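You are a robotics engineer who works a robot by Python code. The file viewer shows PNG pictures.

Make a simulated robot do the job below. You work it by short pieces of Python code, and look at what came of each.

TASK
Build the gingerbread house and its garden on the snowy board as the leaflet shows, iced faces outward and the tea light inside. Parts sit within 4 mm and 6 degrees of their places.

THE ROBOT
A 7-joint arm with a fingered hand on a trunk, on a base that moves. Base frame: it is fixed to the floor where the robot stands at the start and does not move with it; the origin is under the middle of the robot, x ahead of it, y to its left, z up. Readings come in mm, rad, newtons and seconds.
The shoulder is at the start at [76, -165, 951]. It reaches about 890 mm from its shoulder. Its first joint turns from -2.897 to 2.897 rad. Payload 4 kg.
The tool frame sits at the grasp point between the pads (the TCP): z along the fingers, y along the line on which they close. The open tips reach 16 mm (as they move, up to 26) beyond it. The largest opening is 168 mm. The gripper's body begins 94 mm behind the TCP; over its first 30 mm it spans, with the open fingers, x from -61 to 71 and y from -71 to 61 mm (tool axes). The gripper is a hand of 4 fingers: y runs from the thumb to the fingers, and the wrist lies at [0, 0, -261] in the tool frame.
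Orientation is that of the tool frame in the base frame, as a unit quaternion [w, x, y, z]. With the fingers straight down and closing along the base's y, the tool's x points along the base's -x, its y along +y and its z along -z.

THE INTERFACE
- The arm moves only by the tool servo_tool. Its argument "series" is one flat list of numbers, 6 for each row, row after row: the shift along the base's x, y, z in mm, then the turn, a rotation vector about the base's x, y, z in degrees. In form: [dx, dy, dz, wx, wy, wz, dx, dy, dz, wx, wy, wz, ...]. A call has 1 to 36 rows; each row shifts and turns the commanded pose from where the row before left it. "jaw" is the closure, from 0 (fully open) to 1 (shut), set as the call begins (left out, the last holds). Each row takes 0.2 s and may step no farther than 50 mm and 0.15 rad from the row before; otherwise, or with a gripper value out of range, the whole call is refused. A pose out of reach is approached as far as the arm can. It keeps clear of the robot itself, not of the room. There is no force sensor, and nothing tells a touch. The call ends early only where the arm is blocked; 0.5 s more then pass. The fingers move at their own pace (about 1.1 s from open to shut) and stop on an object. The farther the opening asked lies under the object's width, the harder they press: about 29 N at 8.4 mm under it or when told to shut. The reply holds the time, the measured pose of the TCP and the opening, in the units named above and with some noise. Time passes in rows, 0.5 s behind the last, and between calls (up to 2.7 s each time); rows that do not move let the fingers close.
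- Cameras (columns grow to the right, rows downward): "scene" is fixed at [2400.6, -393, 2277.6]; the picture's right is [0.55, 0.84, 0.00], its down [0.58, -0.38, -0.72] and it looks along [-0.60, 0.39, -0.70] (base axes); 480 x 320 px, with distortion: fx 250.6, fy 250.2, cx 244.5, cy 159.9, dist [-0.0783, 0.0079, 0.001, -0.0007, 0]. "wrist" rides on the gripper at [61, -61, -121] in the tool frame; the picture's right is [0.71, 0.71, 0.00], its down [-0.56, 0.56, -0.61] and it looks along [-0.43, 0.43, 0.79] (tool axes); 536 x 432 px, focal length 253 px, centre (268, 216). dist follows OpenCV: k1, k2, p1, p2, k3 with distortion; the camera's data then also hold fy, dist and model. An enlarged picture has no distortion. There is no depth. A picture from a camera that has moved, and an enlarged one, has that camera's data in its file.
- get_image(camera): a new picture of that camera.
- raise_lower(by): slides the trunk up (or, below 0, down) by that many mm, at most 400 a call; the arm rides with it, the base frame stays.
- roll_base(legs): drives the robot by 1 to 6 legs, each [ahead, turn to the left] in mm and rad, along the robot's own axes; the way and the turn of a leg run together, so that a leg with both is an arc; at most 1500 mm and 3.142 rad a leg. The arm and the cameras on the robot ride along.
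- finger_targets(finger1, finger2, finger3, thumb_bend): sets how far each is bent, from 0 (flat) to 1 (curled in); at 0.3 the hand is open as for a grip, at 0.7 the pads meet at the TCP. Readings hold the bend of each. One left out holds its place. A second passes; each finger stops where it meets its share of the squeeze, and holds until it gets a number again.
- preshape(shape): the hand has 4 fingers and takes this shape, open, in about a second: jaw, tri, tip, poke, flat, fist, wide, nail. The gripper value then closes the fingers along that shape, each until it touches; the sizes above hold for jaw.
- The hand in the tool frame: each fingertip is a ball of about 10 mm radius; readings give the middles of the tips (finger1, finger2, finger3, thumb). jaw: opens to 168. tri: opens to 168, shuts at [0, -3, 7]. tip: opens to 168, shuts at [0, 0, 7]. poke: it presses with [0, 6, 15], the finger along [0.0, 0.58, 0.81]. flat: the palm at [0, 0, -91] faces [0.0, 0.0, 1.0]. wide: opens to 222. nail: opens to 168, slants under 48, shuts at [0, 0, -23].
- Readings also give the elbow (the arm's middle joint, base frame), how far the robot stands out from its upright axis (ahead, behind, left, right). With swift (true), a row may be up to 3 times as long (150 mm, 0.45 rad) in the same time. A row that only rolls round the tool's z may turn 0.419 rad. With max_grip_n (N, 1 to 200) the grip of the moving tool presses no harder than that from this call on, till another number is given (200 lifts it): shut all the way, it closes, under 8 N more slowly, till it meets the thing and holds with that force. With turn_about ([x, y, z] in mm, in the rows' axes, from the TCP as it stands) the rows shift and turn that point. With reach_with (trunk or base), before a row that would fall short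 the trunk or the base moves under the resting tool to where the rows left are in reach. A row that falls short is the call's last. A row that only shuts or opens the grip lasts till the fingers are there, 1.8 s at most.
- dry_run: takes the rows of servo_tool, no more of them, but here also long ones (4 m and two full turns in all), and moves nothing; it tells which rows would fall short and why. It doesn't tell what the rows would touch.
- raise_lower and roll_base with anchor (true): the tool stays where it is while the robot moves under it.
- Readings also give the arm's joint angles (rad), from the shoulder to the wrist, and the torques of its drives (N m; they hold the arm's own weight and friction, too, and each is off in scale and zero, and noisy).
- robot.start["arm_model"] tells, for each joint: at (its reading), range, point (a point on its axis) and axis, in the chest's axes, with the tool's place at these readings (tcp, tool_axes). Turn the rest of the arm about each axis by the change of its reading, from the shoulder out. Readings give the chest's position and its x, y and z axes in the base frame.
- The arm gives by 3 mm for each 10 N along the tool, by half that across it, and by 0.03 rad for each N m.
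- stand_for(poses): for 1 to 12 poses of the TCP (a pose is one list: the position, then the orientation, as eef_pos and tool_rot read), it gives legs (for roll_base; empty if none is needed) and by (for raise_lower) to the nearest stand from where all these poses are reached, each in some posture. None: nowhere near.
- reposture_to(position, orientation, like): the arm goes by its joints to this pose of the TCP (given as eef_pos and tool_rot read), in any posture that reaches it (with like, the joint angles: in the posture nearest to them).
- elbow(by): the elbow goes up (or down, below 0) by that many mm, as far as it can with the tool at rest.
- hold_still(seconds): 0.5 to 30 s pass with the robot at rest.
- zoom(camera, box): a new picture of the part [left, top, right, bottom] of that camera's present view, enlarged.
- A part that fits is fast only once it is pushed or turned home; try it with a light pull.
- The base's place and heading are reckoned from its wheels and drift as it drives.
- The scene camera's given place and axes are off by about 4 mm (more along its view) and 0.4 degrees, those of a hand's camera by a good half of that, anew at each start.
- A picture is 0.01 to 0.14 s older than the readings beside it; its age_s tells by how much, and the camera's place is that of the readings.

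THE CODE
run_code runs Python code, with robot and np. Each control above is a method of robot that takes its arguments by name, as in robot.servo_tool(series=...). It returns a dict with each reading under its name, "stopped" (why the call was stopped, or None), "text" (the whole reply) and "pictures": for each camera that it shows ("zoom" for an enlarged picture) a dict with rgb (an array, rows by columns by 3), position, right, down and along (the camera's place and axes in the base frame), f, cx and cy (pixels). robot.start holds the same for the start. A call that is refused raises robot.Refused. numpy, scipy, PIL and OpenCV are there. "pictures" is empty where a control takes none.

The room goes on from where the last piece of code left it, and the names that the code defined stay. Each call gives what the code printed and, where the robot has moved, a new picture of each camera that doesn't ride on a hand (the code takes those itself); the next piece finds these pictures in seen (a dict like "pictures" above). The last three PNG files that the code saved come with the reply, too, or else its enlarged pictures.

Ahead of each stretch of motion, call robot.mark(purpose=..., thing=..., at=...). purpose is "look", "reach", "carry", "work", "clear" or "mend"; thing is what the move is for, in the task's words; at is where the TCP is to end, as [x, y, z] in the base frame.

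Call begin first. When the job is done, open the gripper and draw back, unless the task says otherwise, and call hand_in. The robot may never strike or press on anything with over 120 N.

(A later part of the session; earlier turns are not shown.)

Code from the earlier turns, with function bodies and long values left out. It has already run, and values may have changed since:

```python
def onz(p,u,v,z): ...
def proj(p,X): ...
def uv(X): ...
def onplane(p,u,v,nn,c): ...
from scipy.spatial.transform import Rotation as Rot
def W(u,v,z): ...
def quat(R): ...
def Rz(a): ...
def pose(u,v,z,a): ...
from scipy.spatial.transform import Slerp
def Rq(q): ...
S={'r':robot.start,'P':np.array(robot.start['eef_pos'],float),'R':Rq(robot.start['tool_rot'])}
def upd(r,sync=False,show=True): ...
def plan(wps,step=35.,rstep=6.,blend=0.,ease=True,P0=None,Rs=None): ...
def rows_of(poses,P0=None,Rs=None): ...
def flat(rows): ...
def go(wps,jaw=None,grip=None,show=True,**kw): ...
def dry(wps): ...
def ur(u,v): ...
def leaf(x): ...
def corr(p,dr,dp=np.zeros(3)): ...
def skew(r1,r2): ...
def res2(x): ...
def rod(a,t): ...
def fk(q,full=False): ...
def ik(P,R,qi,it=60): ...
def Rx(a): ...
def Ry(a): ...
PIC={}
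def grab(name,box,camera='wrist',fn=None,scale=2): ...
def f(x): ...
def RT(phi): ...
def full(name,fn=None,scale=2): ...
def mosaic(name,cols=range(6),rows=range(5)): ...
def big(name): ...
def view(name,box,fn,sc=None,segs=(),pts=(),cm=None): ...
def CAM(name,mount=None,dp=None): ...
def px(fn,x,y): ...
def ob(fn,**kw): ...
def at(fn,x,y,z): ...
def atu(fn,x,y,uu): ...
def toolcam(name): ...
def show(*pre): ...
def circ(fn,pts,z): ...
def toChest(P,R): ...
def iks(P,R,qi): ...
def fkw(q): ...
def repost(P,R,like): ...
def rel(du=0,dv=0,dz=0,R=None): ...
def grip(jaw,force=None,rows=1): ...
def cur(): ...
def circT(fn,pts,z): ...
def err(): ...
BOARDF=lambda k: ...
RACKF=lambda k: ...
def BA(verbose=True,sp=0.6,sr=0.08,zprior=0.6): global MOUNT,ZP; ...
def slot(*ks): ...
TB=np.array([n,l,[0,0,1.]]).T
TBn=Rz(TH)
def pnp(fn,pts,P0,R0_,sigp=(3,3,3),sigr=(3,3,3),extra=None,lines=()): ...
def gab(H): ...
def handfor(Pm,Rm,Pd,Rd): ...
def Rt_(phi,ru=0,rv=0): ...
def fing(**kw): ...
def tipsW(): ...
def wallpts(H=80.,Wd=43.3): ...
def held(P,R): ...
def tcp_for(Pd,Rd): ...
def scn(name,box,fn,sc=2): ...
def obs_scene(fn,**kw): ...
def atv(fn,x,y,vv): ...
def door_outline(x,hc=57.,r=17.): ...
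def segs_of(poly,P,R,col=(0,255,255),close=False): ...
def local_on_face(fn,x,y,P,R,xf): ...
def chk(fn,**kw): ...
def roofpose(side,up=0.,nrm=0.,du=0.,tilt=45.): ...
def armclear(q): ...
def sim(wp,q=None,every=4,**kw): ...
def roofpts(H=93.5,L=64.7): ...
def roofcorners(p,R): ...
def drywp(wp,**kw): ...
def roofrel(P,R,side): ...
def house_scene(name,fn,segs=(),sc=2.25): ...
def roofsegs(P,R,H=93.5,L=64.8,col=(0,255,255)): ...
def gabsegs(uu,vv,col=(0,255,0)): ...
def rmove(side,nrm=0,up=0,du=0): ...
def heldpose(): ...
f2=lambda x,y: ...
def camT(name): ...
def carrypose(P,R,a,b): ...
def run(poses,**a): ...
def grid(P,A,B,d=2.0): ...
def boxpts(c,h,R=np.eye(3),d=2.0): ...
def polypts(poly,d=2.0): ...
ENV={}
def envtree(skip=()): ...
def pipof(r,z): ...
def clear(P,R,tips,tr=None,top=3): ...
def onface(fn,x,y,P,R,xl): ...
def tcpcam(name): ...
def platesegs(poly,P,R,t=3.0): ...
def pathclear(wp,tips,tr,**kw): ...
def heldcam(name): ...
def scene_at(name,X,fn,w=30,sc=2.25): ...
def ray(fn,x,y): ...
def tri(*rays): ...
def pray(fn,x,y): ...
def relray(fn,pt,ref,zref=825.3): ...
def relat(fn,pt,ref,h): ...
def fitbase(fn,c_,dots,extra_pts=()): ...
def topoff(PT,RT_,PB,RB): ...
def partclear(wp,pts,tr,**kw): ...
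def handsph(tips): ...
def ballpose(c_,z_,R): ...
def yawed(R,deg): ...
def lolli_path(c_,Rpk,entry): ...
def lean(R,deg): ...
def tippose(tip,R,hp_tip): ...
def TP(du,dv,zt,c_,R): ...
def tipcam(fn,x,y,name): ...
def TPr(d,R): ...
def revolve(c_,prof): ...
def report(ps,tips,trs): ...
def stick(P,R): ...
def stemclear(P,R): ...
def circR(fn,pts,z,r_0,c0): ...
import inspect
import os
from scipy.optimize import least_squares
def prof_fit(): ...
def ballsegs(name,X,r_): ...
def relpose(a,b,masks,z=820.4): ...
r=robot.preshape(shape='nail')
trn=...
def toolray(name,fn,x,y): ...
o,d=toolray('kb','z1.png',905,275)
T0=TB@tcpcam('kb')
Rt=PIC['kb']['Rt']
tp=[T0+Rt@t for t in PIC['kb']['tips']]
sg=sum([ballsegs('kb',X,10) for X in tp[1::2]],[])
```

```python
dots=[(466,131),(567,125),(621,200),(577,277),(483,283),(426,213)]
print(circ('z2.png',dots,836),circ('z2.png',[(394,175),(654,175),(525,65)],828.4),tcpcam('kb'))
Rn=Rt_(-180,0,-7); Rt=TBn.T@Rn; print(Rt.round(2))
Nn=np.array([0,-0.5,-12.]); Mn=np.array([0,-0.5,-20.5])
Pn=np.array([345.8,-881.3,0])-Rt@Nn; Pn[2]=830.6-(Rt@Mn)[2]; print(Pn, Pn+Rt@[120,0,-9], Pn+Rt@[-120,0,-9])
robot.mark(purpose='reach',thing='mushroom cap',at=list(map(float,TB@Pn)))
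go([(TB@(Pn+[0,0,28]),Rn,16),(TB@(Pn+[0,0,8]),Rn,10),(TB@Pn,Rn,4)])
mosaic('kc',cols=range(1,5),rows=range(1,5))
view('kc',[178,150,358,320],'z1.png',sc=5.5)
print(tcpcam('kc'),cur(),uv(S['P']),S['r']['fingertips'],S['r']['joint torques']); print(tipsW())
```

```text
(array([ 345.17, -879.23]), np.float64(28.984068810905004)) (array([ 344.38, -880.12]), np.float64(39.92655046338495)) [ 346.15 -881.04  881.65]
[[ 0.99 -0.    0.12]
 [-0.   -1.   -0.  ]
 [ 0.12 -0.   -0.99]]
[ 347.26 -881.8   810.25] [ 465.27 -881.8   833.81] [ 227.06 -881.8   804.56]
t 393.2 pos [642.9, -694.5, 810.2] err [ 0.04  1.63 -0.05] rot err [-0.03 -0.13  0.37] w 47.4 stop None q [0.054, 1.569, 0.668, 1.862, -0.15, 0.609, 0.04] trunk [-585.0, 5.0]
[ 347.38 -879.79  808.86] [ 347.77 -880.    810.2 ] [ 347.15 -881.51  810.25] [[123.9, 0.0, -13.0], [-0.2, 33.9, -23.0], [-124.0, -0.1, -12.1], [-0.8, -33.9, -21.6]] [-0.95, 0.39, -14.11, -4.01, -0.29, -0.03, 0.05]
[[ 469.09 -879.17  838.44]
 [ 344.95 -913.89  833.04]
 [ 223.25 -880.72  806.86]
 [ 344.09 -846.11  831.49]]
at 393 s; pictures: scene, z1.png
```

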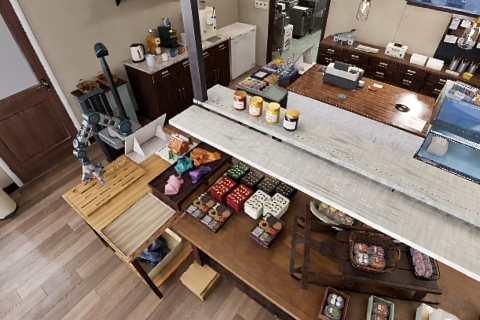

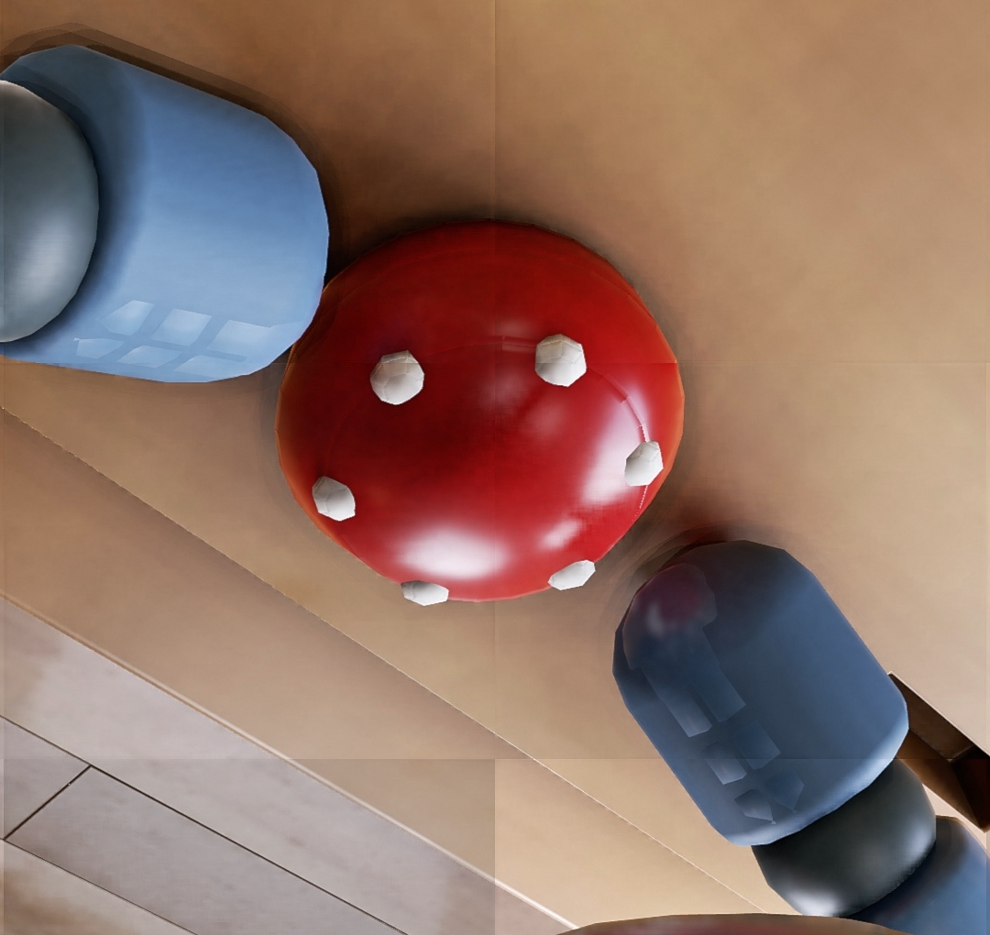

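```python
dots=[(397,377),(560,360),(644,463),(572,575),(425,593),(334,498)]
print(circ('z1.png',dots,836),circ('z1.png',[(277,430),(684,405),(490,252)],828.4),circ('z1.png',[(490,219),(420,226),(565,233),(350,260),(620,270)],820.4))
def dotpose(name,fn,dots,rd=14.55,hd=15.6):
    c=CAM(name); ps=[np.array(px(fn,*d)[1:]) for d in dots if d is not None]; ids=[i for i,d in enumerate(dots) if d is not None]
    c0,_=circ(fn,[d for d in dots if d is not None],836); a0=at(fn,*dots[ids[0]],836)[:2]-c0; th=np.arctan2(a0[1],a0[0])+ids[0]*np.pi/3
    def pts(x):
        Q=Rot.from_rotvec([x[3],x[4],0],degrees=True).as_matrix()
        return [x[:3]+Q@[rd*np.cos(x[5]-i*np.pi/3),rd*np.sin(x[5]-i*np.pi/3),hd] for i in ids],Q
    s=least_squares(lambda x:np.ravel([proj(c,TB@X)-p for X,p in zip(pts(x)[0],ps)]),[c0[0],c0[1],820.4,0,0,th]); return s.x,np.abs(s.fun).max()
x,e=dotpose('kc','z1.png',dots); print(x.round(2),e)
Rt=TBn.T@PIC['kc']['Rt']; print('tips in pic frame',[(tcpcam('kc')+Rt@t).round(1) for t in PIC['kc']['tips'][1::2]])
view('k5',[178,130,358,300],'z9.png',sc=5.5); print(dotpose('k5','z9.png',[(387,354),(521,327),(611,409),(570,508),(448,532),(357,460)])); os.remove('z9.png')
```

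```text
(array([ 345.31, -878.96]), np.float64(29.123394417532623)) (array([ 345.54, -878.78]), np.float64(39.659144499406594)) (array([ 345.07, -878.96]), np.float64(39.336942997357816))
[ 345.09 -879.65  819.92   -0.56    0.63    1.38] 0.17484757296026032
tips in pic frame [array([ 344.6, -913.7,  831.7]), array([ 343.7, -845.9,  830.1])]
(array([ 345.9 , -881.06,  820.25,   -0.18,    0.44,    1.56]), np.float64(0.10782867956933728))
at 393 s; pictures: none, as the robot has not moved
```

```python
run([rel(0,0.3,-3.0)])
mosaic('kd',cols=range(2,4),rows=range(2,4))
view('kd',[178,150,358,320],'z1.png',sc=5.5)
print(tcpcam('kd'),cur(),uv(S['P']),S['r']['fingertips'],S['r']['joint torques']); print(tipsW())
```

```text
t 393.7 pos [642.6, -694.5, 809.1] err [-0.15  1.35  1.85] rot err [-0.03 -0.13  0.37] w 47.4 stop None q [0.054, 1.567, 0.674, 1.861, -0.15, 0.607, 0.04] trunk [-585.0, 5.0]
[ 347.39 -879.48  807.66] [ 347.49 -879.9   809.1 ] [ 347.15 -881.21  807.25] [[123.9, 0.0, -13.0], [-0.2, 33.9, -23.0], [-124.0, -0.1, -12.1], [-0.5, -34.0, -22.9]] [0.46, -0.28, -12.39, -3.91, -0.01, -0.13, 0.07]
[[ 468.81 -879.07  837.34]
 [ 344.67 -913.78  831.94]
 [ 222.97 -880.61  805.76]
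 [ 343.94 -845.89  831.72]]
at 394 s; pictures: scene, z1.png
```

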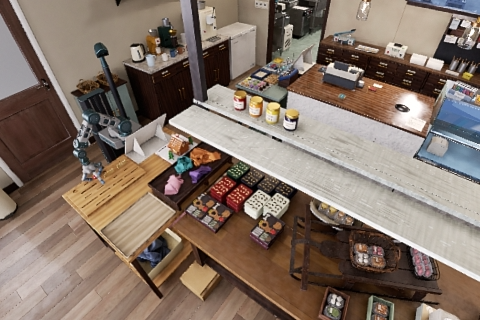

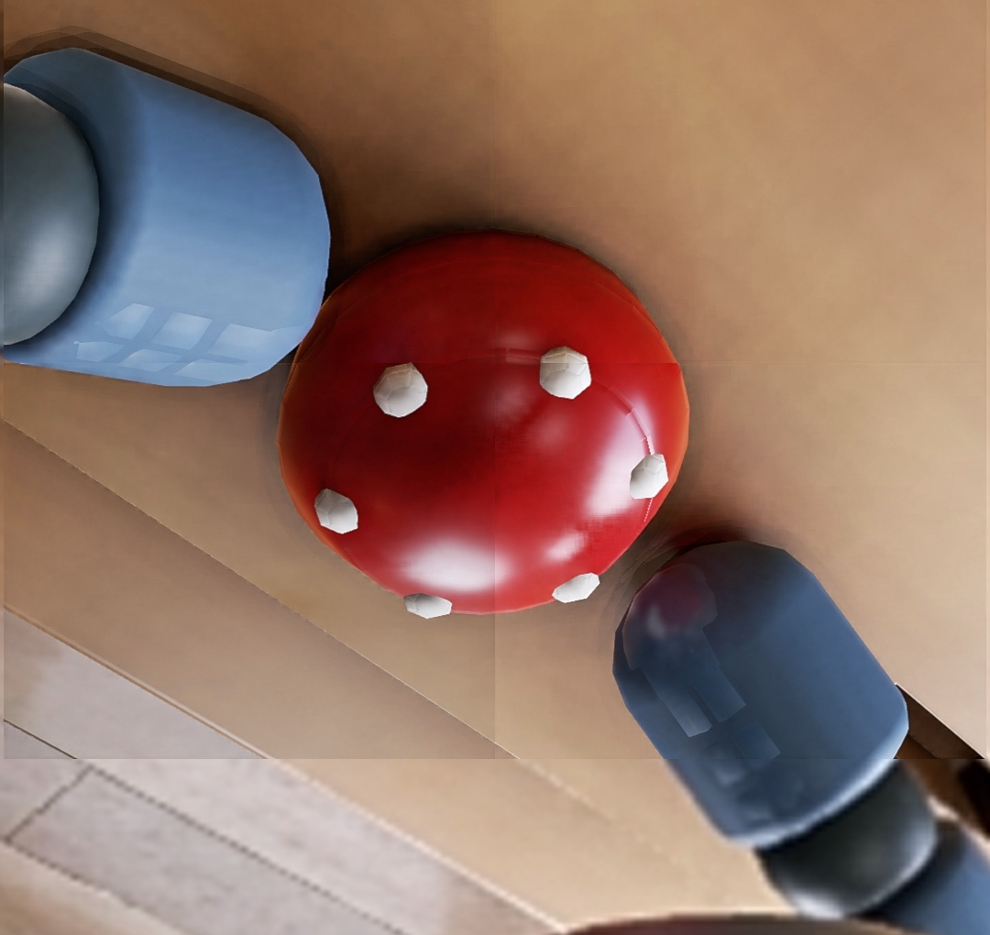

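```python
robot.mark(purpose='carry',thing='mushroom cap',at=list(map(float,W(591.7,-143.6,840))))
p0_=(S['P'].copy(),S['R'])
run([p0_,rel(0,0,7),rel(0,0,14)],jaw=1.0,max_grip_n=5)
mosaic('ke',cols=range(1,5),rows=range(1,5))
view('ke',[178,150,358,320],'z1.png',sc=5.5)
print(tcpcam('ke'),cur(),uv(S['P']),S['r']['fingertips'],S['r']['joint torques']); print(tipsW())
```

```text
t 395.0 pos [642.2, -693.6, 819.7] err [-0.55  2.25 -1.55] rot err [-0.13 -0.15  0.25] w 30.3 stop None q [0.052, 1.569, 0.639, 1.868, -0.154, 0.634, 0.044] trunk [-585.0, 5.0]
[ 346.57 -879.36  819.59] [ 347.45 -878.91  819.7 ] [ 347.15 -881.21  821.25] [[115.9, -0.1, -6.6], [-0.4, 22.7, -25.2], [-115.6, -0.3, -6.2], [-0.2, -24.1, -24.1]] [0.23, -0.28, -13.77, -4.46, -0.37, 0.09, 0.08]
[[ 461.63 -878.24  840.55]
 [ 344.04 -901.55  844.73]
 [ 231.98 -879.15  811.58]
 [ 344.17 -854.76  843.52]]
at 395 s; pictures: scene, z1.png
```

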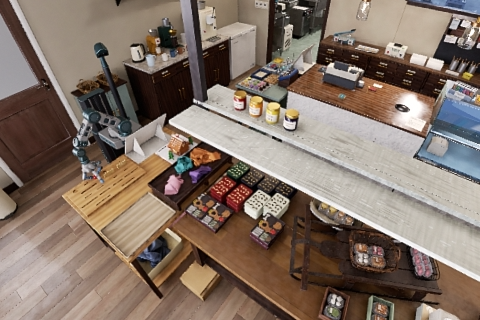

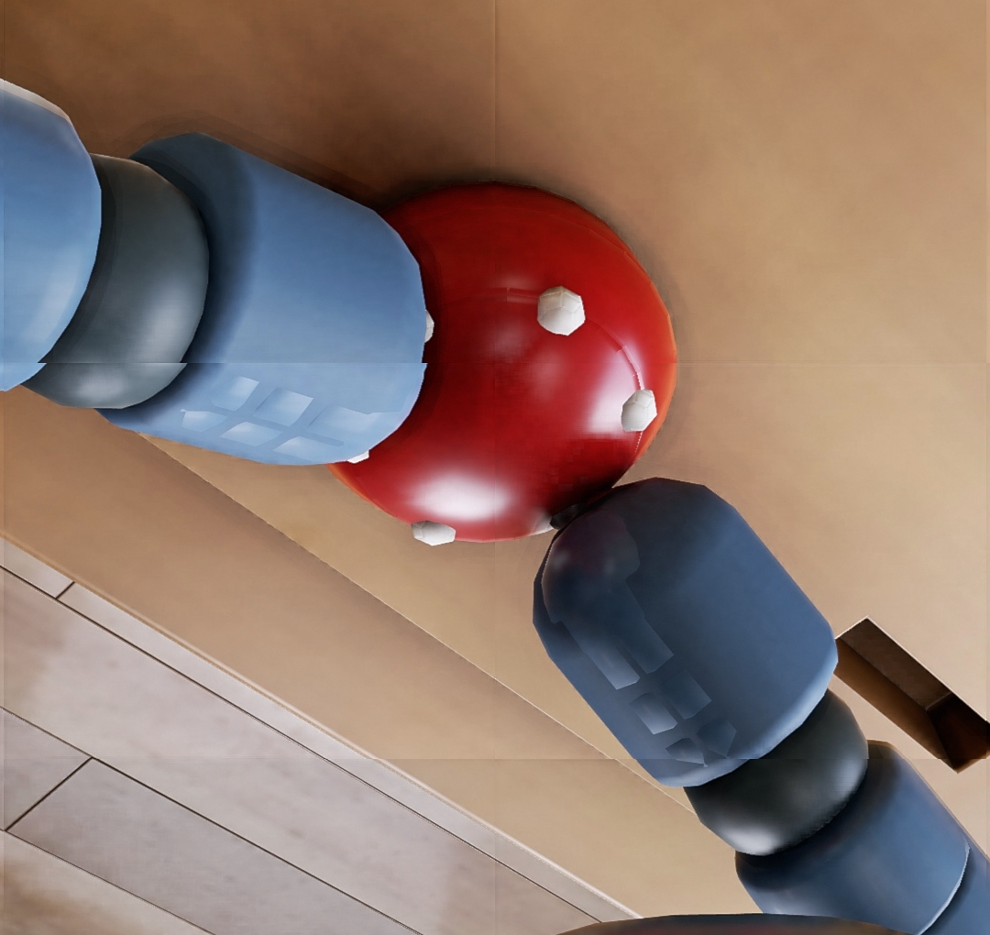

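```python
x,e=dotpose('ke','z1.png',[None,(561,310),(639,411),None,(433,532),None]) if False else (None,None)
def dotpose2(name,fn,dots,x0,rd=14.55,hd=15.6,wt=0.0):
    c=CAM(name); ps=[np.array(px(fn,*d)[1:]) for d in dots if d is not None]; ids=[i for i,d in enumerate(dots) if d is not None]
    def pts(x):
        Q=Rot.from_rotvec([x[3],x[4],0],degrees=True).as_matrix()
        return [x[:3]+Q@[rd*np.cos(x[5]-i*np.pi/3),rd*np.sin(x[5]-i*np.pi/3),hd] for i in ids]
    s=least_squares(lambda x:np.r_[np.ravel([proj(c,TB@X)-p for X,p in zip(pts(x),ps)]),wt*(x[3:5]-np.array(x0[3:5]))],x0); return s.x.round(2),np.abs(s.fun).max()
print(dotpose2('ke','z1.png',[None,(561,310),(639,411),None,(433,532),None],[345,-879.6,820,0,0,1.38],wt=0.3))
Rt=TBn.T@PIC['ke']['Rt']; print('tips in pic frame',[(tcpcam('ke')+Rt@t).round(1) for t in PIC['ke']['tips'][1::2]])
print(circ('z1.png',[(490,181),(430,190),(560,194),(620,232)],820.4))
print(S['r']['text'])
view('ke',[255,215,345,295],'z2.png',sc=11)
```

```text
(array([ 345.17, -880.  ,  821.01,   -0.09,   -0.04,    1.38]), np.float64(0.038763810171644764))
tips in pic frame [array([ 343.2, -902. ,  844.6]), array([ 343.3, -855.2,  843.4])]
(array([ 344.81, -880.19]), np.float64(39.11744913998678))
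time: 395.0
eef_pos: [642.2, -693.6, 819.7]
tool_rot: [-0.01, 0.98, 0.186, 0.061]
gripper_width: 30.3
shape: nail
bend: [0.12, 0.71, 0.11, 0.45]
fingertips: [[115.9, -0.1, -6.6], [-0.4, 22.7, -25.2], [-115.6, -0.3, -6.2], [-0.2, -24.1, -24.1]]
joint angles: [0.052, 1.569, 0.639, 1.868, -0.154, 0.634, 0.044]
joint torques: [0.23, -0.28, -13.77, -4.46, -0.37, 0.09, 0.08]
elbow: [539.9, -519.8, 1287.5]
joints allow a turn about the tool's z of: [2.967, -2.967]
trunk travel left (down, up): [-585.0, 5.0]
robot x, y, heading: [264.2, -423.9, 0.385]
stands out: [378.0, 255.0, 267.0, 486.0]
chest position: [264.9, -422.4, 1098.2]
chest axes: [[0.9282, 0.3722, 0.0], [-0.3722, 0.9282, 0.0], [0.0, 0.0, 1.0]]
at 395 s; pictures: z2.png
```

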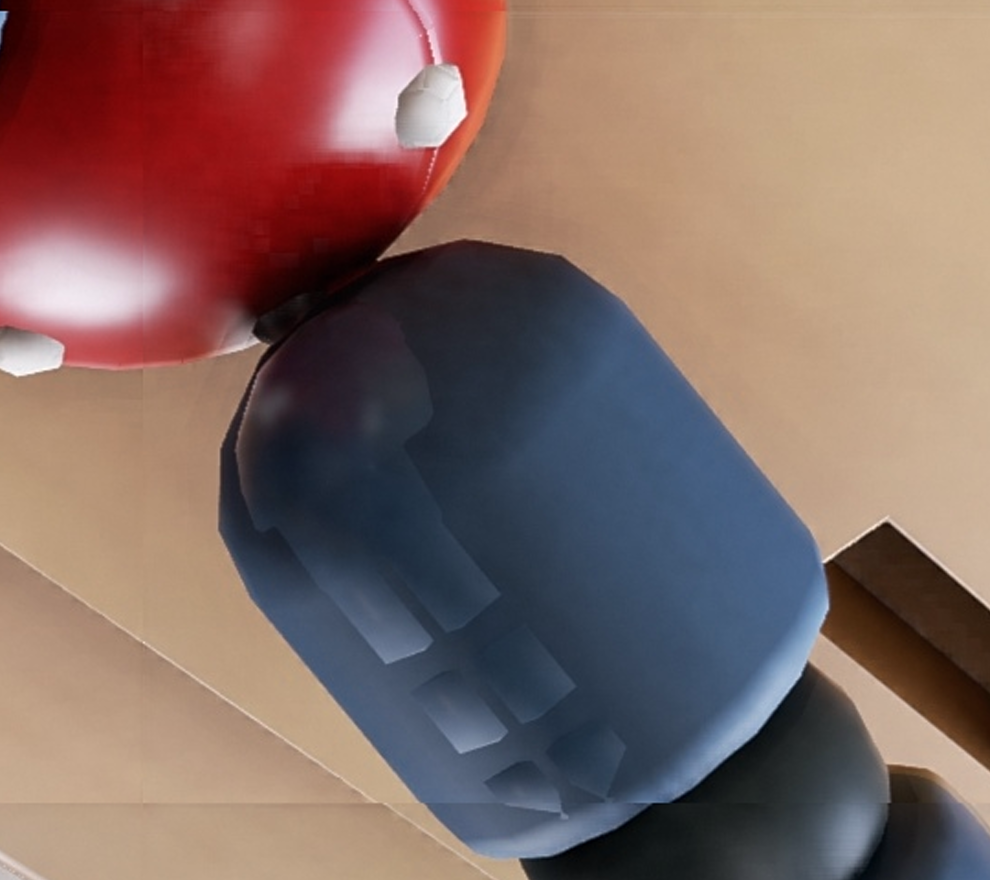

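```python
robot.mark(purpose='mend',thing='mushroom cap',at=list(map(float,p0_[0])))
run([rel(0,0,-0.3),rel(0,0,-1.0),rel(0,0,-4),rel(0,0,-8),rel(0,0,-12),rel(0,0,-14.5)],jaw=1-47/168,max_grip_n=10)
print(S['r']['fingertips'],S['r']['joint torques'])
mosaic('kf',cols=range(2,4),rows=range(2,4))
view('kf',[178,150,358,320],'z1.png',sc=5.5)
print(tcpcam('kf'),cur(),uv(S['P'])); print(tipsW())
```

```text
t 397.6 pos [642.6, -694.3, 808.2] err [-0.15  1.55  1.45] rot err [-0.05 -0.01  0.35] w 47.0 stop None q [0.059, 1.564, 0.672, 1.862, -0.15, 0.606, 0.038] trunk [-585.0, 5.0]
[[124.1, -0.2, -11.8], [-0.2, 32.9, -22.8], [-122.7, 0.3, -11.8], [0.5, -33.0, -22.4]] [-0.3, -0.64, -11.41, -3.64, -0.2, -0.37, 0.08]
[ 345.54 -879.02  807.03] [ 347.57 -879.71  808.2 ] [ 347.15 -881.21  806.75]
[[ 469.28 -878.73  835.02]
 [ 344.8  -912.6   830.83]
 [ 224.37 -880.77  804.98]
 [ 345.13 -846.71  830.47]]
at 398 s; pictures: scene, z1.png
```

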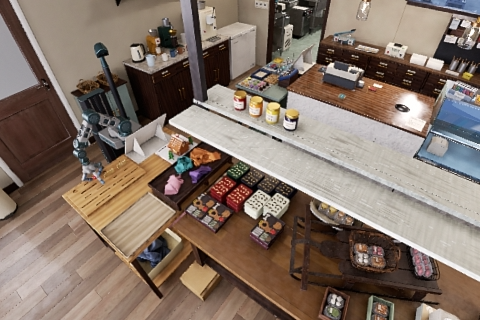

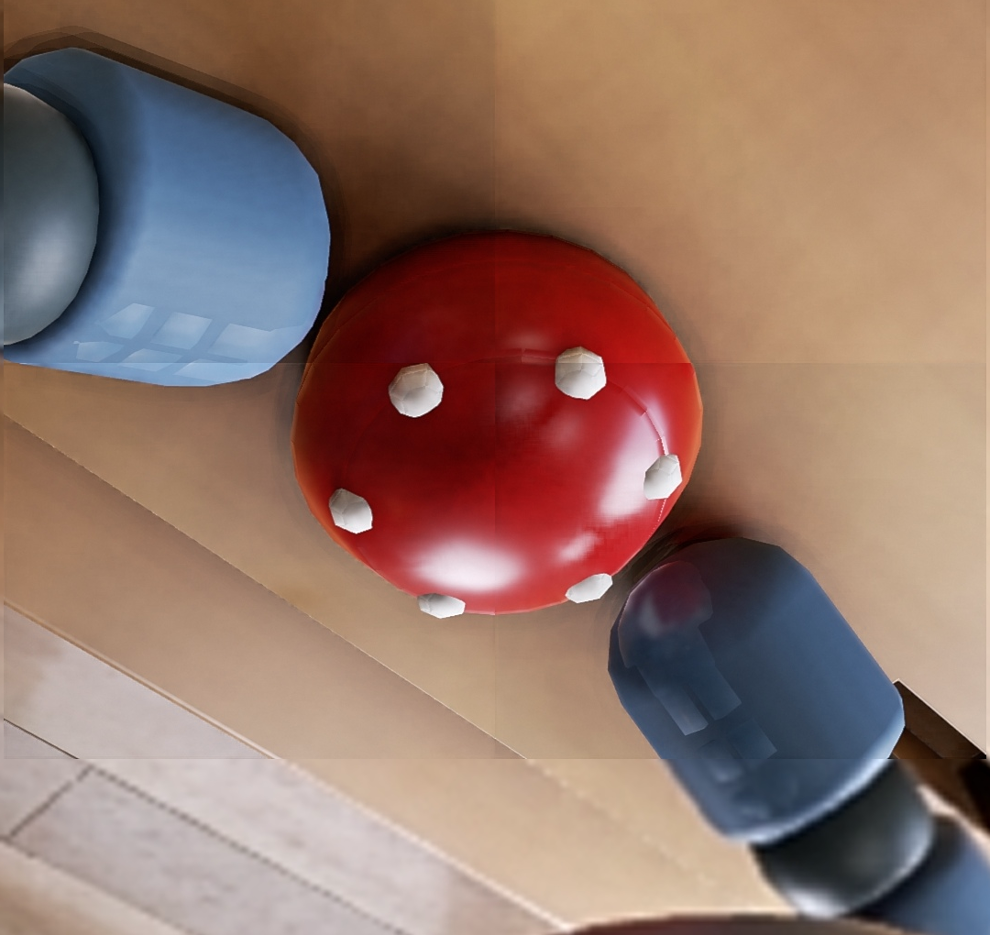

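```python
grip(1.0,5,rows=3)
mosaic('kg',cols=range(2,4),rows=range(2,4))
view('kg',[178,150,358,320],'z1.png',sc=5.5)
print(tcpcam('kg'),cur(),uv(S['P']),S['r']['joint torques']); print(tipsW())
```

```text
t 399.0 pos [643.3, -694.3, 807.6] err [0.55 1.55 0.85] rot err [-0.01 -0.24  0.48] w 35.5 stop None q [0.059, 1.562, 0.675, 1.864, -0.152, 0.602, 0.038] trunk [-585.0, 5.0]
   tips [[116.5, -0.4, -6.6], [-0.3, 26.3, -24.1], [-114.8, 0.0, -4.7], [-0.5, -27.6, -23.8]] [0.11, 0.69, 0.13, 0.45]
[ 347.31 -879.67  807.6 ] [ 348.22 -879.96  807.6 ] [ 347.15 -881.21  806.75] [0.35, 0.55, -13.03, -3.52, 0.02, -0.12, 0.02]
[[ 462.94 -878.55  828.79]
 [ 345.12 -906.24  831.52]
 [ 233.76 -880.95  797.83]
 [ 344.5  -852.36  831.1 ]]
at 399 s; pictures: scene, z1.png
```

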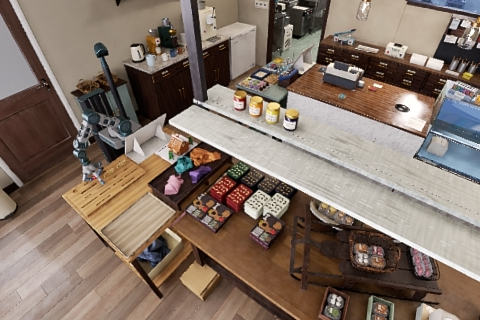

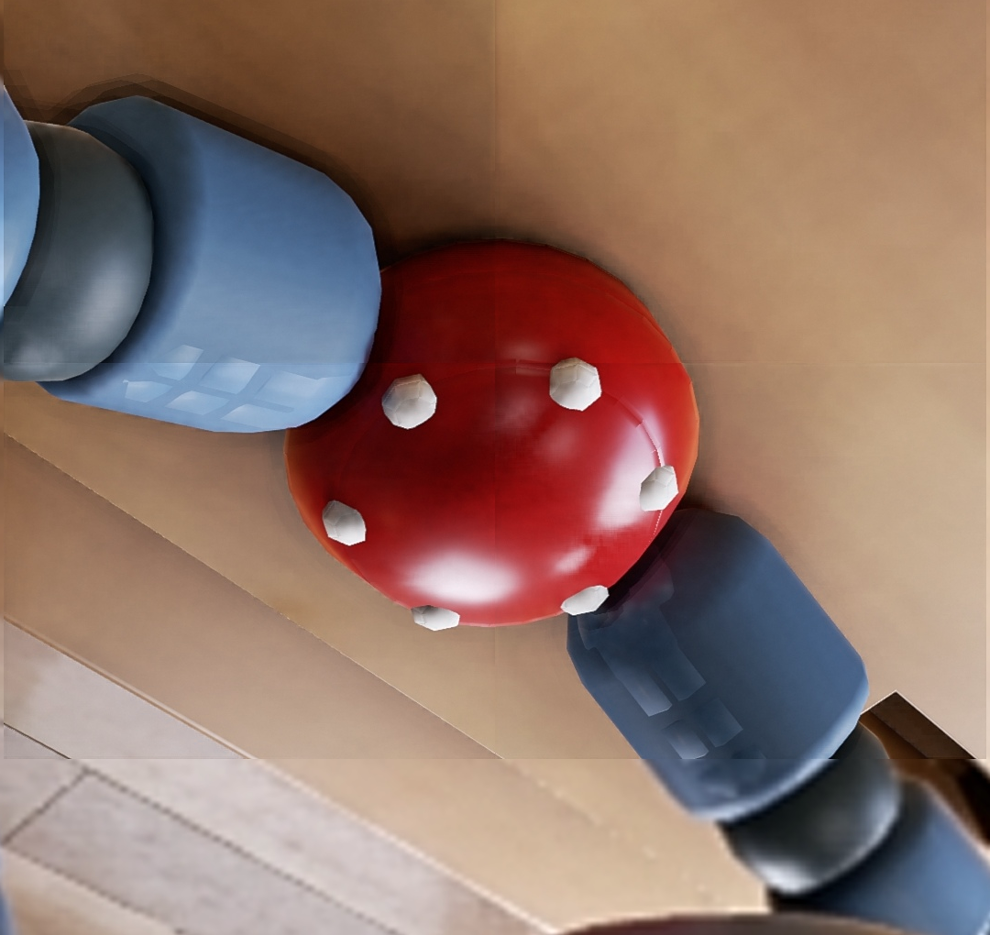

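```python
robot.mark(purpose='carry',thing='mushroom cap',at=list(map(float,W(591.7,-143.6,840))))
run([rel(0,0,5),rel(0,0,11)])
mosaic('kh',cols=range(2,4),rows=range(2,4))
view('kh',[178,150,358,320],'z1.png',sc=5.5)
print(tcpcam('kh'),cur(),uv(S['P']),S['r']['fingertips'],S['r']['joint torques']); print(tipsW())
```

```text
t 399.9 pos [643.6, -696.1, 817.1] err [ 0.85 -0.25 -0.65] rot err [-0.14 -0.15  0.36] w 33.2 stop None q [0.059, 1.564, 0.646, 1.866, -0.154, 0.627, 0.042] trunk [-585.0, 5.0]
[ 347.06 -880.15  816.49] [ 347.85 -881.75  817.1 ] [ 347.15 -881.21  817.75] [[106.3, 0.0, 0.1], [0.3, 25.3, -24.4], [-103.9, -0.3, 1.6], [0.1, -24.3, -23.6]] [-0.13, -0.36, -13.85, -4.52, -0.23, 0.12, 0.09]
[[ 453.33 -881.03  830.12]
 [ 345.3  -906.98  841.43]
 [ 244.96 -882.16  802.69]
 [ 344.88 -857.4   840.45]]
at 400 s; pictures: scene, z1.png
```

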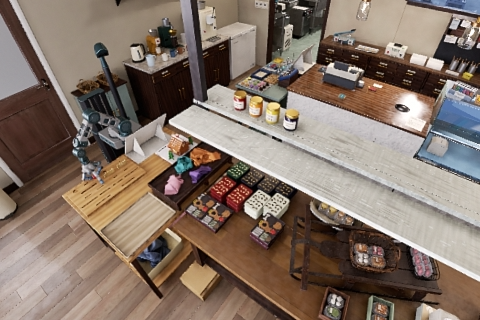

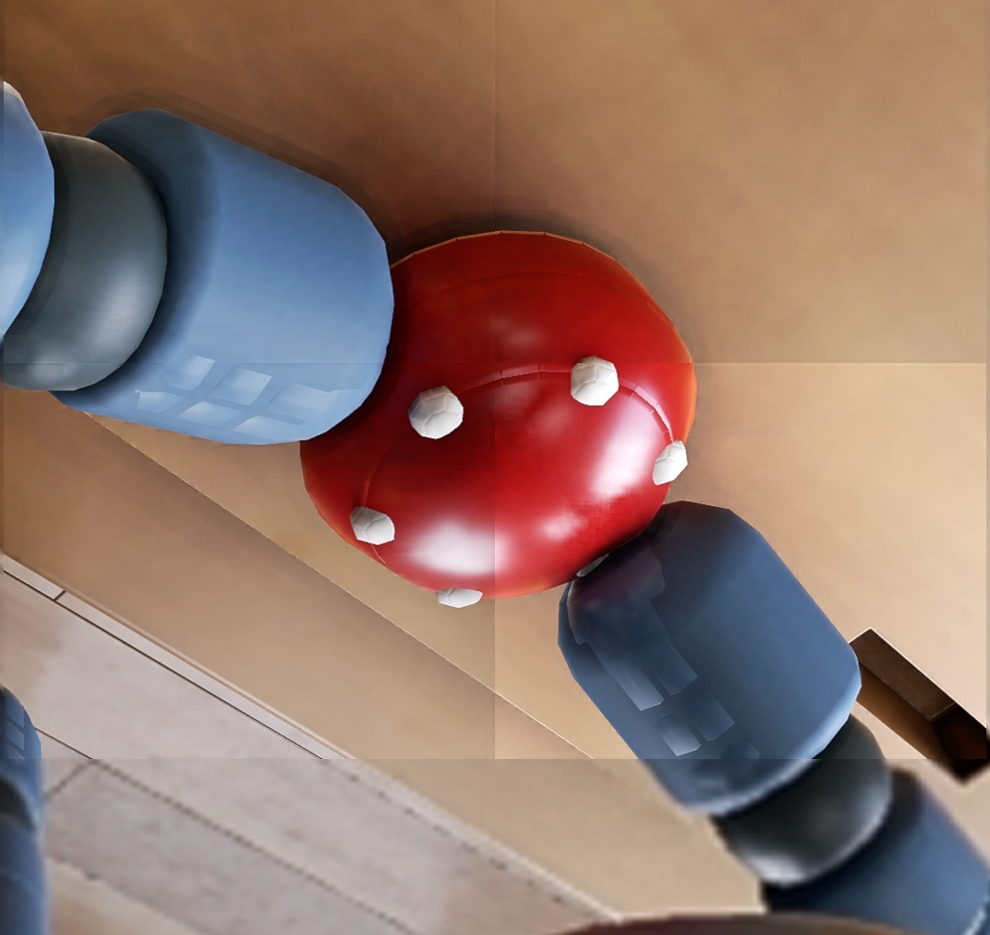

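```python
x,e=dotpose2('kh','z1.png',[(436,412),(594,381),(670,462),None,(459,597),(373,525)],[345,-879.6,825,10,0,1.38]); print(x,e)
Rt=TBn.T@PIC['kh']['Rt']; tp=[(tcpcam('kh')+Rt@t) for t in PIC['kh']['tips'][1::2]]; Q=Rot.from_rotvec([x[3],x[4],0],degrees=True).as_matrix()
print('tips in cap frame',[(Q.T@(t-x[:3])).round(1) for t in tp])
print('rim bottoms',[(x[:3]+Q@[0,s_*19,0]).round(1) for s_ in (-1,1)])
p=robot.get_image(camera='wrist')['pictures']['wrist']; print(p.get('age_s'))
mosaic('ki',cols=range(2,4),rows=range(2,4))
view('ki',[178,150,358,320],'z2.png',sc=5.5)
```

```text
[ 345.41 -880.84  826.62   10.37    0.71    1.4 ] 0.19195661140113884
tips in cap frame [array([ -1.1, -21.6,  18.4]), array([-1.4, 27. ,  8.5])]
rim bottoms [array([ 345.4, -899.5,  823.2]), array([ 345.4, -862.2,  830. ])]
0.036
at 400 s; pictures: z2.png
```

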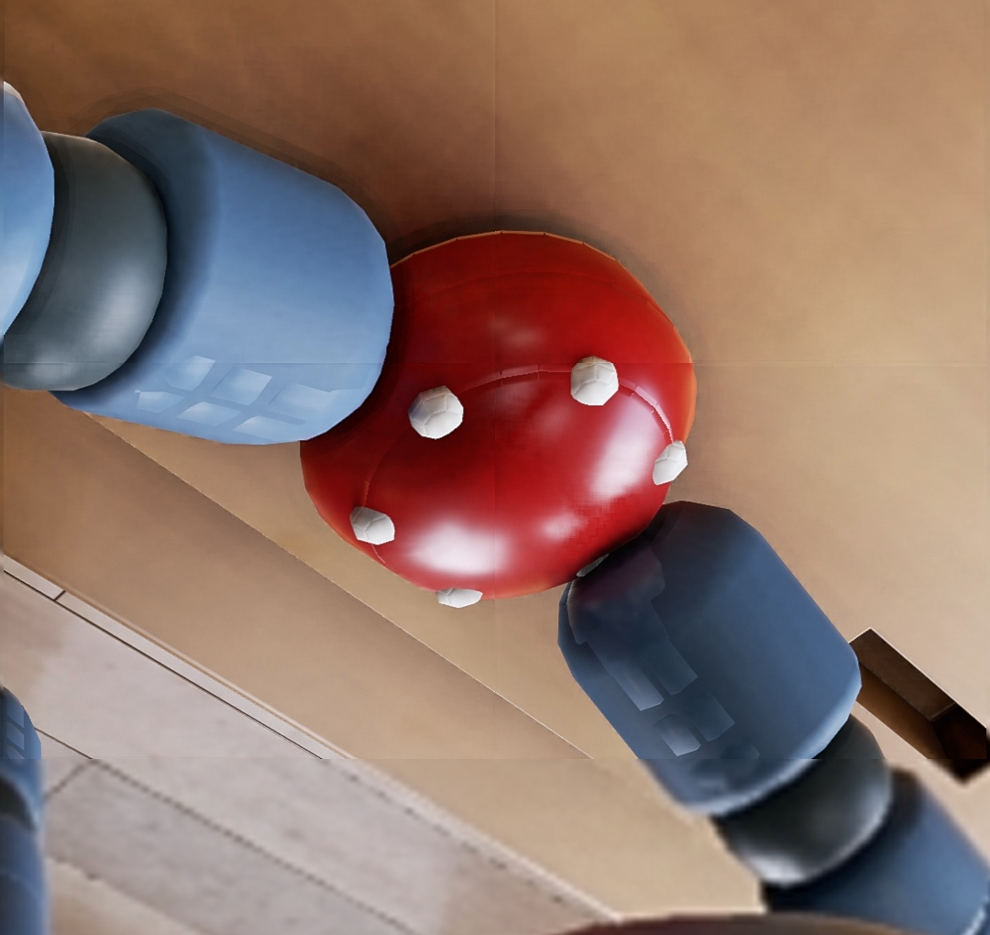

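```python
def about(pt_tool,Q_table,d=(0,0,0),P=None,R=None):
    "pose after turning the hand by Q (table axes) about a tool-fixed point, plus a shift d (table)"
    P=S['P'] if P is None else P; R=S['R'] if R is None else R
    Qb=TBn@Q_table@TBn.T; c=P+R@np.array(pt_tool); Rn_=Qb@R
    return c+TB@np.array(d,float)-Rn_@np.array(pt_tool),Rn_
th=np.array([0,-24.8,-23.8])
ps=[about(th,Rx(12.8*s)@Ry(-5*min(1,s*1.3))) for s in (0.12,0.32,0.55,0.75,0.9,1.0)]
for P_,R_ in ps: print([uv(P_+R_@t).round(1) for t in (th,np.array([0,29,-24.]),np.array([100,0,4.]),np.array([-100,0,4.]))])
print(np.round(Rx(10)@[0,1,0],2))
```

```text
[array([ 344.2, -856.4,  841.4]), array([ 344.2, -910.2,  840.1]), array([ 447.1, -880.8,  826.7]), array([ 248.9, -880.1,  799.6])]
[array([ 344.2, -856.4,  841.4]), array([ 344.2, -910.1,  837.7]), array([ 447.4, -880.3,  828. ]), array([ 249.9, -878.1,  796.5])]
[array([ 344.2, -856.4,  841.4]), array([ 344.2, -909.8,  835. ]), array([ 447.6, -879.9,  829.4]), array([ 251.1, -875.4,  793. ])]
[array([ 344.2, -856.4,  841.4]), array([ 344.2, -909.5,  832.6]), array([ 447.8, -879.7,  830.7]), array([ 252.1, -872.9,  790.1])]
[array([ 344.2, -856.4,  841.4]), array([ 344.2, -909.2,  830.8]), array([ 447.8, -879.4,  830.2]), array([ 252.2, -871.1,  789.4])]
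[array([ 344.2, -856.4,  841.4]), array([ 344.2, -908.9,  829.6]), array([ 447.8, -879.2,  829.6]), array([ 252.2, -870. ,  789.1])]
[0.   0.98 0.17]
at 400 s; pictures: none, as the robot has not moved
```

```python
view('kb',[160,130,360,320],'z9.png',sc=5); print(at('z9.png',350,425,805),at('z9.png',640,635,805),at('z9.png',400,303,820.4)); os.remove('z9.png')
edge_u=max(at('z9.png',350,425,805)[0],at('z9.png',640,635,805)[0])
assert min(at('z9.png',350,425,805)[0],at('z9.png',640,635,805)[0])>275
robot.mark(purpose='mend',thing='mushroom cap',at=list(map(float,ps[-1][0])))
run(ps)
mosaic('kj',cols=range(2,4),rows=range(2,4))
view('kj',[178,150,358,320],'z1.png',sc=5.5)
print(tcpcam('kj'),cur(),uv(S['P']),S['r']['fingertips'],S['r']['joint torques']); print(tipsW())
```

```text
[ 274.63 -900.49  805.  ] [ 275.22 -986.25  805.  ] [ 311.34 -883.04  820.4 ]
Traceback (most recent call last):
  File "code261", line 3, in <module>
    assert min(at('z9.png',350,425,805)[0],at('z9.png',640,635,805)[0])>275
           ^^^^^^^^^^^^^^^^^^^^^^^^^^^^^^^^^^^^^^^^^^^^^^^^^^^^^^^^^^^^^^^^
AssertionError
at 400 s; pictures: none, as the robot has not moved
```

```python
robot.mark(purpose='mend',thing='mushroom cap',at=list(map(float,ps[-1][0])))
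run(ps)
mosaic('kj',cols=range(2,4),rows=range(2,4))
view('kj',[178,150,358,320],'z1.png',sc=5.5)
print(tcpcam('kj'),cur(),uv(S['P']),S['r']['fingertips'],S['r']['joint torques']); print(tipsW())
```

```text
t 401.7 pos [642.5, -692.7, 816.7] err [-0.07 -2.97  3.52] rot err [-0.57 -0.3   0.32] w 29.9 stop None q [0.234, 1.452, 0.744, 1.735, -0.291, 0.874, 0.117] trunk [-585.0, 5.0]
[ 348.32 -877.32  814.91] [ 348.05 -878.18  816.7 ] [ 349.19 -875.43  813.18] [[109.8, 0.2, -1.6], [-1.0, 22.4, -26.9], [-112.0, -1.0, -3.6], [0.2, -23.6, -24.0]] [-1.33, -0.04, -10.89, -0.99, -0.23, 1.08, 0.07]
[[ 455.1  -882.91  840.64]
 [ 341.61 -905.61  837.49]
 [ 237.77 -873.67  797.45]
 [ 343.12 -860.1   844.66]]
at 402 s; pictures: scene, z1.png
```

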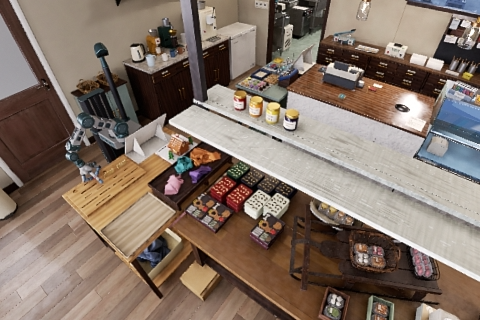

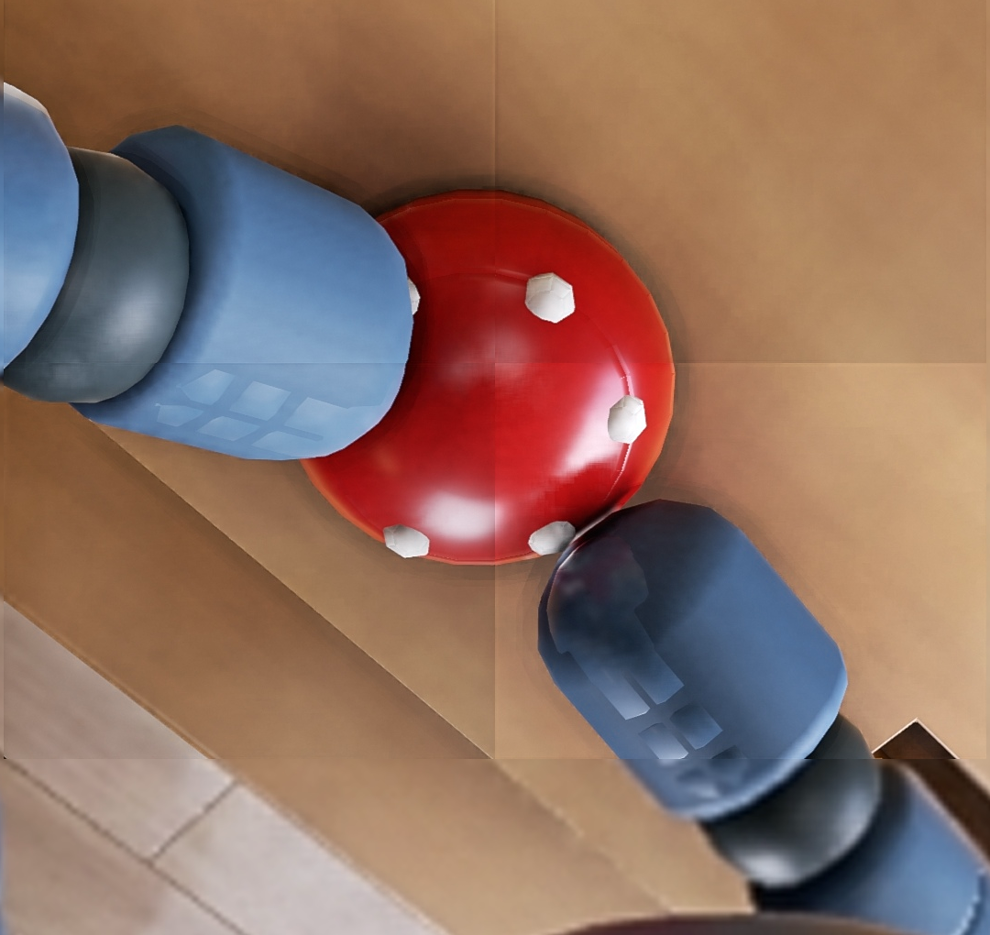

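```python
x,e=dotpose2('kj','z1.png',[None,(549,298),(627,419),(551,539),(406,541),None],[345,-879.6,820,0,0,1.38],wt=0.1); print(x,e)
Rt=TBn.T@PIC['kj']['Rt']; print('tips',[(tcpcam('kj')+Rt@t).round(1) for t in PIC['kj']['tips'][1::2]])
for nm,dots in (('kd',[(400,390),(565,372),(649,476),(576,587),(428,605),(336,511)]),('kf',[(416,390),(580,373),(663,477),(589,587),(441,605),(351,511)]),('kg',[(409,401),(575,384),(659,488),(585,599),(436,617),(344,523)])):
    view(nm,[178,150,358,320],'z9.png',sc=5.5); x,e=dotpose2(nm,'z9.png',dots,[345,-879.6,820,0,0,1.38],wt=0.3)
    Rt=TBn.T@PIC[nm]['Rt']; print(nm,x,'tips rel cap',[(tcpcam(nm)+Rt@t-x[:3]).round(1) for t in PIC[nm]['tips'][1::2]],'cmd',uv(PIC[nm]['Pc']).round(1),'tcp-cap',(tcpcam(nm)-x[:3]).round(1))
view('kg',[178,150,358,320],'z9.png',sc=5.5); os.remove('z9.png')
```

```text
[ 345.48 -878.93  819.43    0.3     0.05    1.32] 0.2071569749233788
tips [array([ 341.9, -904.8,  835.7]), array([ 343.4, -859.2,  842.9])]
kd [ 345.26 -879.4   820.42   -0.08    0.24    1.39] tips rel cap [array([ -0.7, -34. ,  10.1]), array([-1.4, 33.9,  9.9])] cmd [ 347.1 -881.2  807.3] tcp-cap [  2.1  -0.1 -12.8]
kf [ 344.47 -879.99  819.43   -0.05    0.25    1.38] tips rel cap [array([ -1.7, -31.9,  10.2]), array([-1.4, 34. ,  9.9])] cmd [ 347.1 -881.2  806.8] tcp-cap [  1.1   1.  -12.4]
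kg [ 345.47 -880.18  821.47   -0.16    0.09    1.38] tips rel cap [array([ -1.3, -25.8,  10. ]), array([-1.9, 28.1,  9.6])] cmd [ 347.1 -881.2  806.8] tcp-cap [  1.8   0.5 -13.9]
at 402 s; pictures: none, as the robot has not moved
```

```python
Rn=Rt_(-180,0.5,-8); Rt=TBn.T@Rn; Mn=np.array([0,0,-22.5])
Pn=np.array([345.1,-880.5,827.5])-Rt@Mn
robot.mark(purpose='mend',thing='mushroom cap',at=list(map(float,TB@Pn)))
f2=np.array([0,33,-22.7]); A=S['P']+S['R']@f2; B=TB@Pn+Rn@f2
sl=Slerp([0,1],Rot.from_matrix([S['R'],Rn])); ps=[]
for s,up in ((0.0,2.5),(0.15,4),(0.4,4.5),(0.68,4.5),(0.9,4),(1,2),(1,0)):
    R_=sl(s).as_matrix(); c=A+(B-A)*s+np.array([0,0,up]); ps.append((c-R_@f2,R_))
    print([uv(ps[-1][0]+R_@t).round(1) for t in (f2,np.array([0,-33,-22.5]),np.array([124,0,-12]))])
run(ps,jaw=1-47/168,max_grip_n=12)
mosaic('kk',cols=range(2,4),rows=range(2,4))
view('kk',[178,150,358,320],'z1.png',sc=5.5)
print(tcpcam('kk'),cur(),uv(S['P']),S['r']['fingertips'],S['r']['joint torques']); print(tipsW())
```

```text
[array([ 344.5, -912.5,  830. ]), array([ 344.5, -848.1,  844.5]), array([ 468. , -883.7,  852.3])]
[array([ 344.6, -912.6,  831.5]), array([ 344.6, -847.8,  843.9]), array([ 468.2, -883. ,  851.5])]
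[array([ 344.7, -912.8,  832. ]), array([ 344.8, -847.4,  840.8]), array([ 468.6, -881.9,  848.2])]
[array([ 344.8, -913. ,  831.9]), array([ 344.9, -847.2,  836.9]), array([ 468.9, -880.9,  843.9])]
[array([ 344.9, -913.1,  831.4]), array([ 344.9, -847.2,  833.2]), array([ 469.1, -880.3,  839.9])]
[array([ 345. , -913.2,  829.4]), array([ 344.9, -847.2,  829.8]), array([ 469.2, -880.1,  836.4])]
[array([ 345. , -913.2,  827.4]), array([ 344.9, -847.2,  827.8]), array([ 469.2, -880.1,  834.4])]
t 403.3 pos [642.7, -693.6, 808.7] err [-0.52  0.78  3.48] rot err [0.29 0.14 0.25] w 47.4 stop None q [0.08, 1.552, 0.674, 1.866, -0.171, 0.616, 0.042] trunk [-585.0, 5.0]
[ 349.18 -877.93  807.05] [ 347.91 -879.09  808.7 ] [ 348.12 -880.01  805.22] [[123.8, -0.7, -12.4], [0.3, 32.8, -23.5], [-123.6, -0.5, -13.4], [-0.2, -32.0, -23.4]] [0.33, -0.46, -10.86, -3.46, 0.02, -0.31, 0.07]
[[ 468.77 -878.13  838.17]
 [ 345.14 -912.23  831.54]
 [ 223.67 -879.24  804.82]
 [ 344.29 -847.45  832.3 ]]
at 403 s; pictures: scene, z1.png
```

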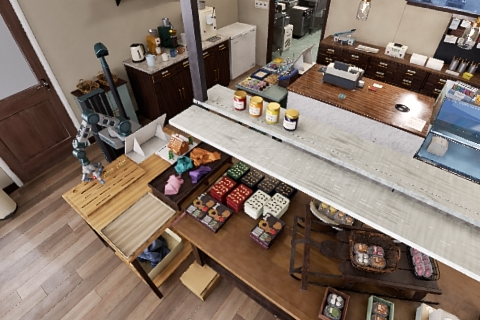

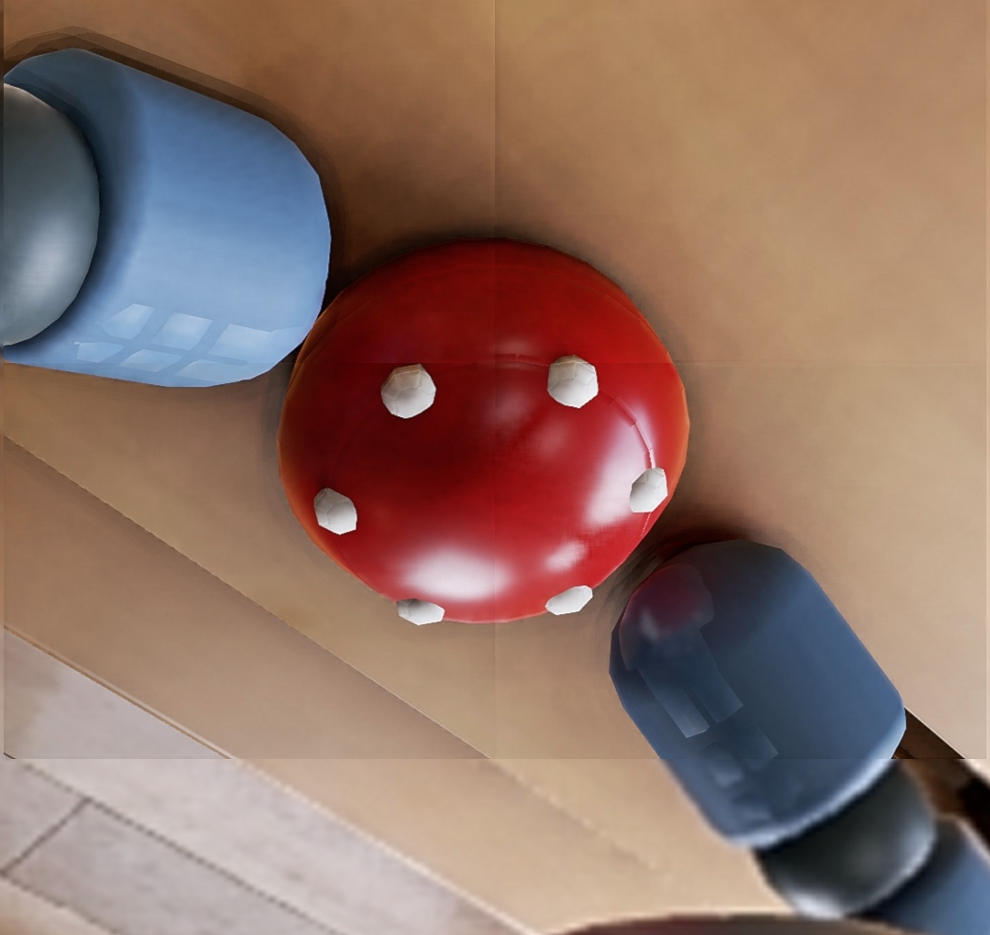

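```python
x,e=dotpose2('kk','z1.png',[(408,391),(573,381),(648,490),(569,600),(420,612),(335,511)],[345,-879.6,820,0,0,1.32],wt=0.3)
Rt=TBn.T@PIC['kk']['Rt']; print(x,'tips rel cap',[(tcpcam('kk')+Rt@t-x[:3]).round(1) for t in PIC['kk']['tips'][1::2]],'tcp-cap',(tcpcam('kk')-x[:3]).round(1))
grip(1.0,12,rows=2)
mosaic('kl',cols=range(2,4),rows=range(2,4))
view('kl',[178,150,358,320],'z1.png',sc=5.5)
print(tcpcam('kl'),cur(),uv(S['P']),S['r']['joint torques']); print(tipsW())
```

```text
[ 346.35 -878.77  819.97   -0.12    0.47    1.33] tips rel cap [array([  0. , -32.3,   9.9]), array([-0.8, 32.5, 10.7])] tcp-cap [  2.8   0.8 -12.9]
t 404.3 pos [643.7, -693.5, 806.9] err [0.48 0.88 1.68] rot err [0.04 0.21 0.35] w 36.4 stop None q [0.079, 1.552, 0.675, 1.868, -0.169, 0.611, 0.04] trunk [-585.0, 5.0]
   tips [[123.0, 0.3, -11.7], [0.4, 27.2, -23.8], [-124.1, -0.3, -12.1], [0.6, -26.0, -24.4]] [0.06, 0.69, 0.05, 0.45]
[ 348.12 -878.92  805.48] [ 348.88 -879.36  806.9 ] [ 348.12 -880.01  805.22] [-0.72, 0.3, -12.76, -3.36, 0.0, 0.03, 0.03]
[[ 469.13 -879.08  835.23]
 [ 346.24 -906.83  830.24]
 [ 224.31 -879.92  802.  ]
 [ 345.97 -853.64  831.43]]
at 404 s; pictures: scene, z1.png
```

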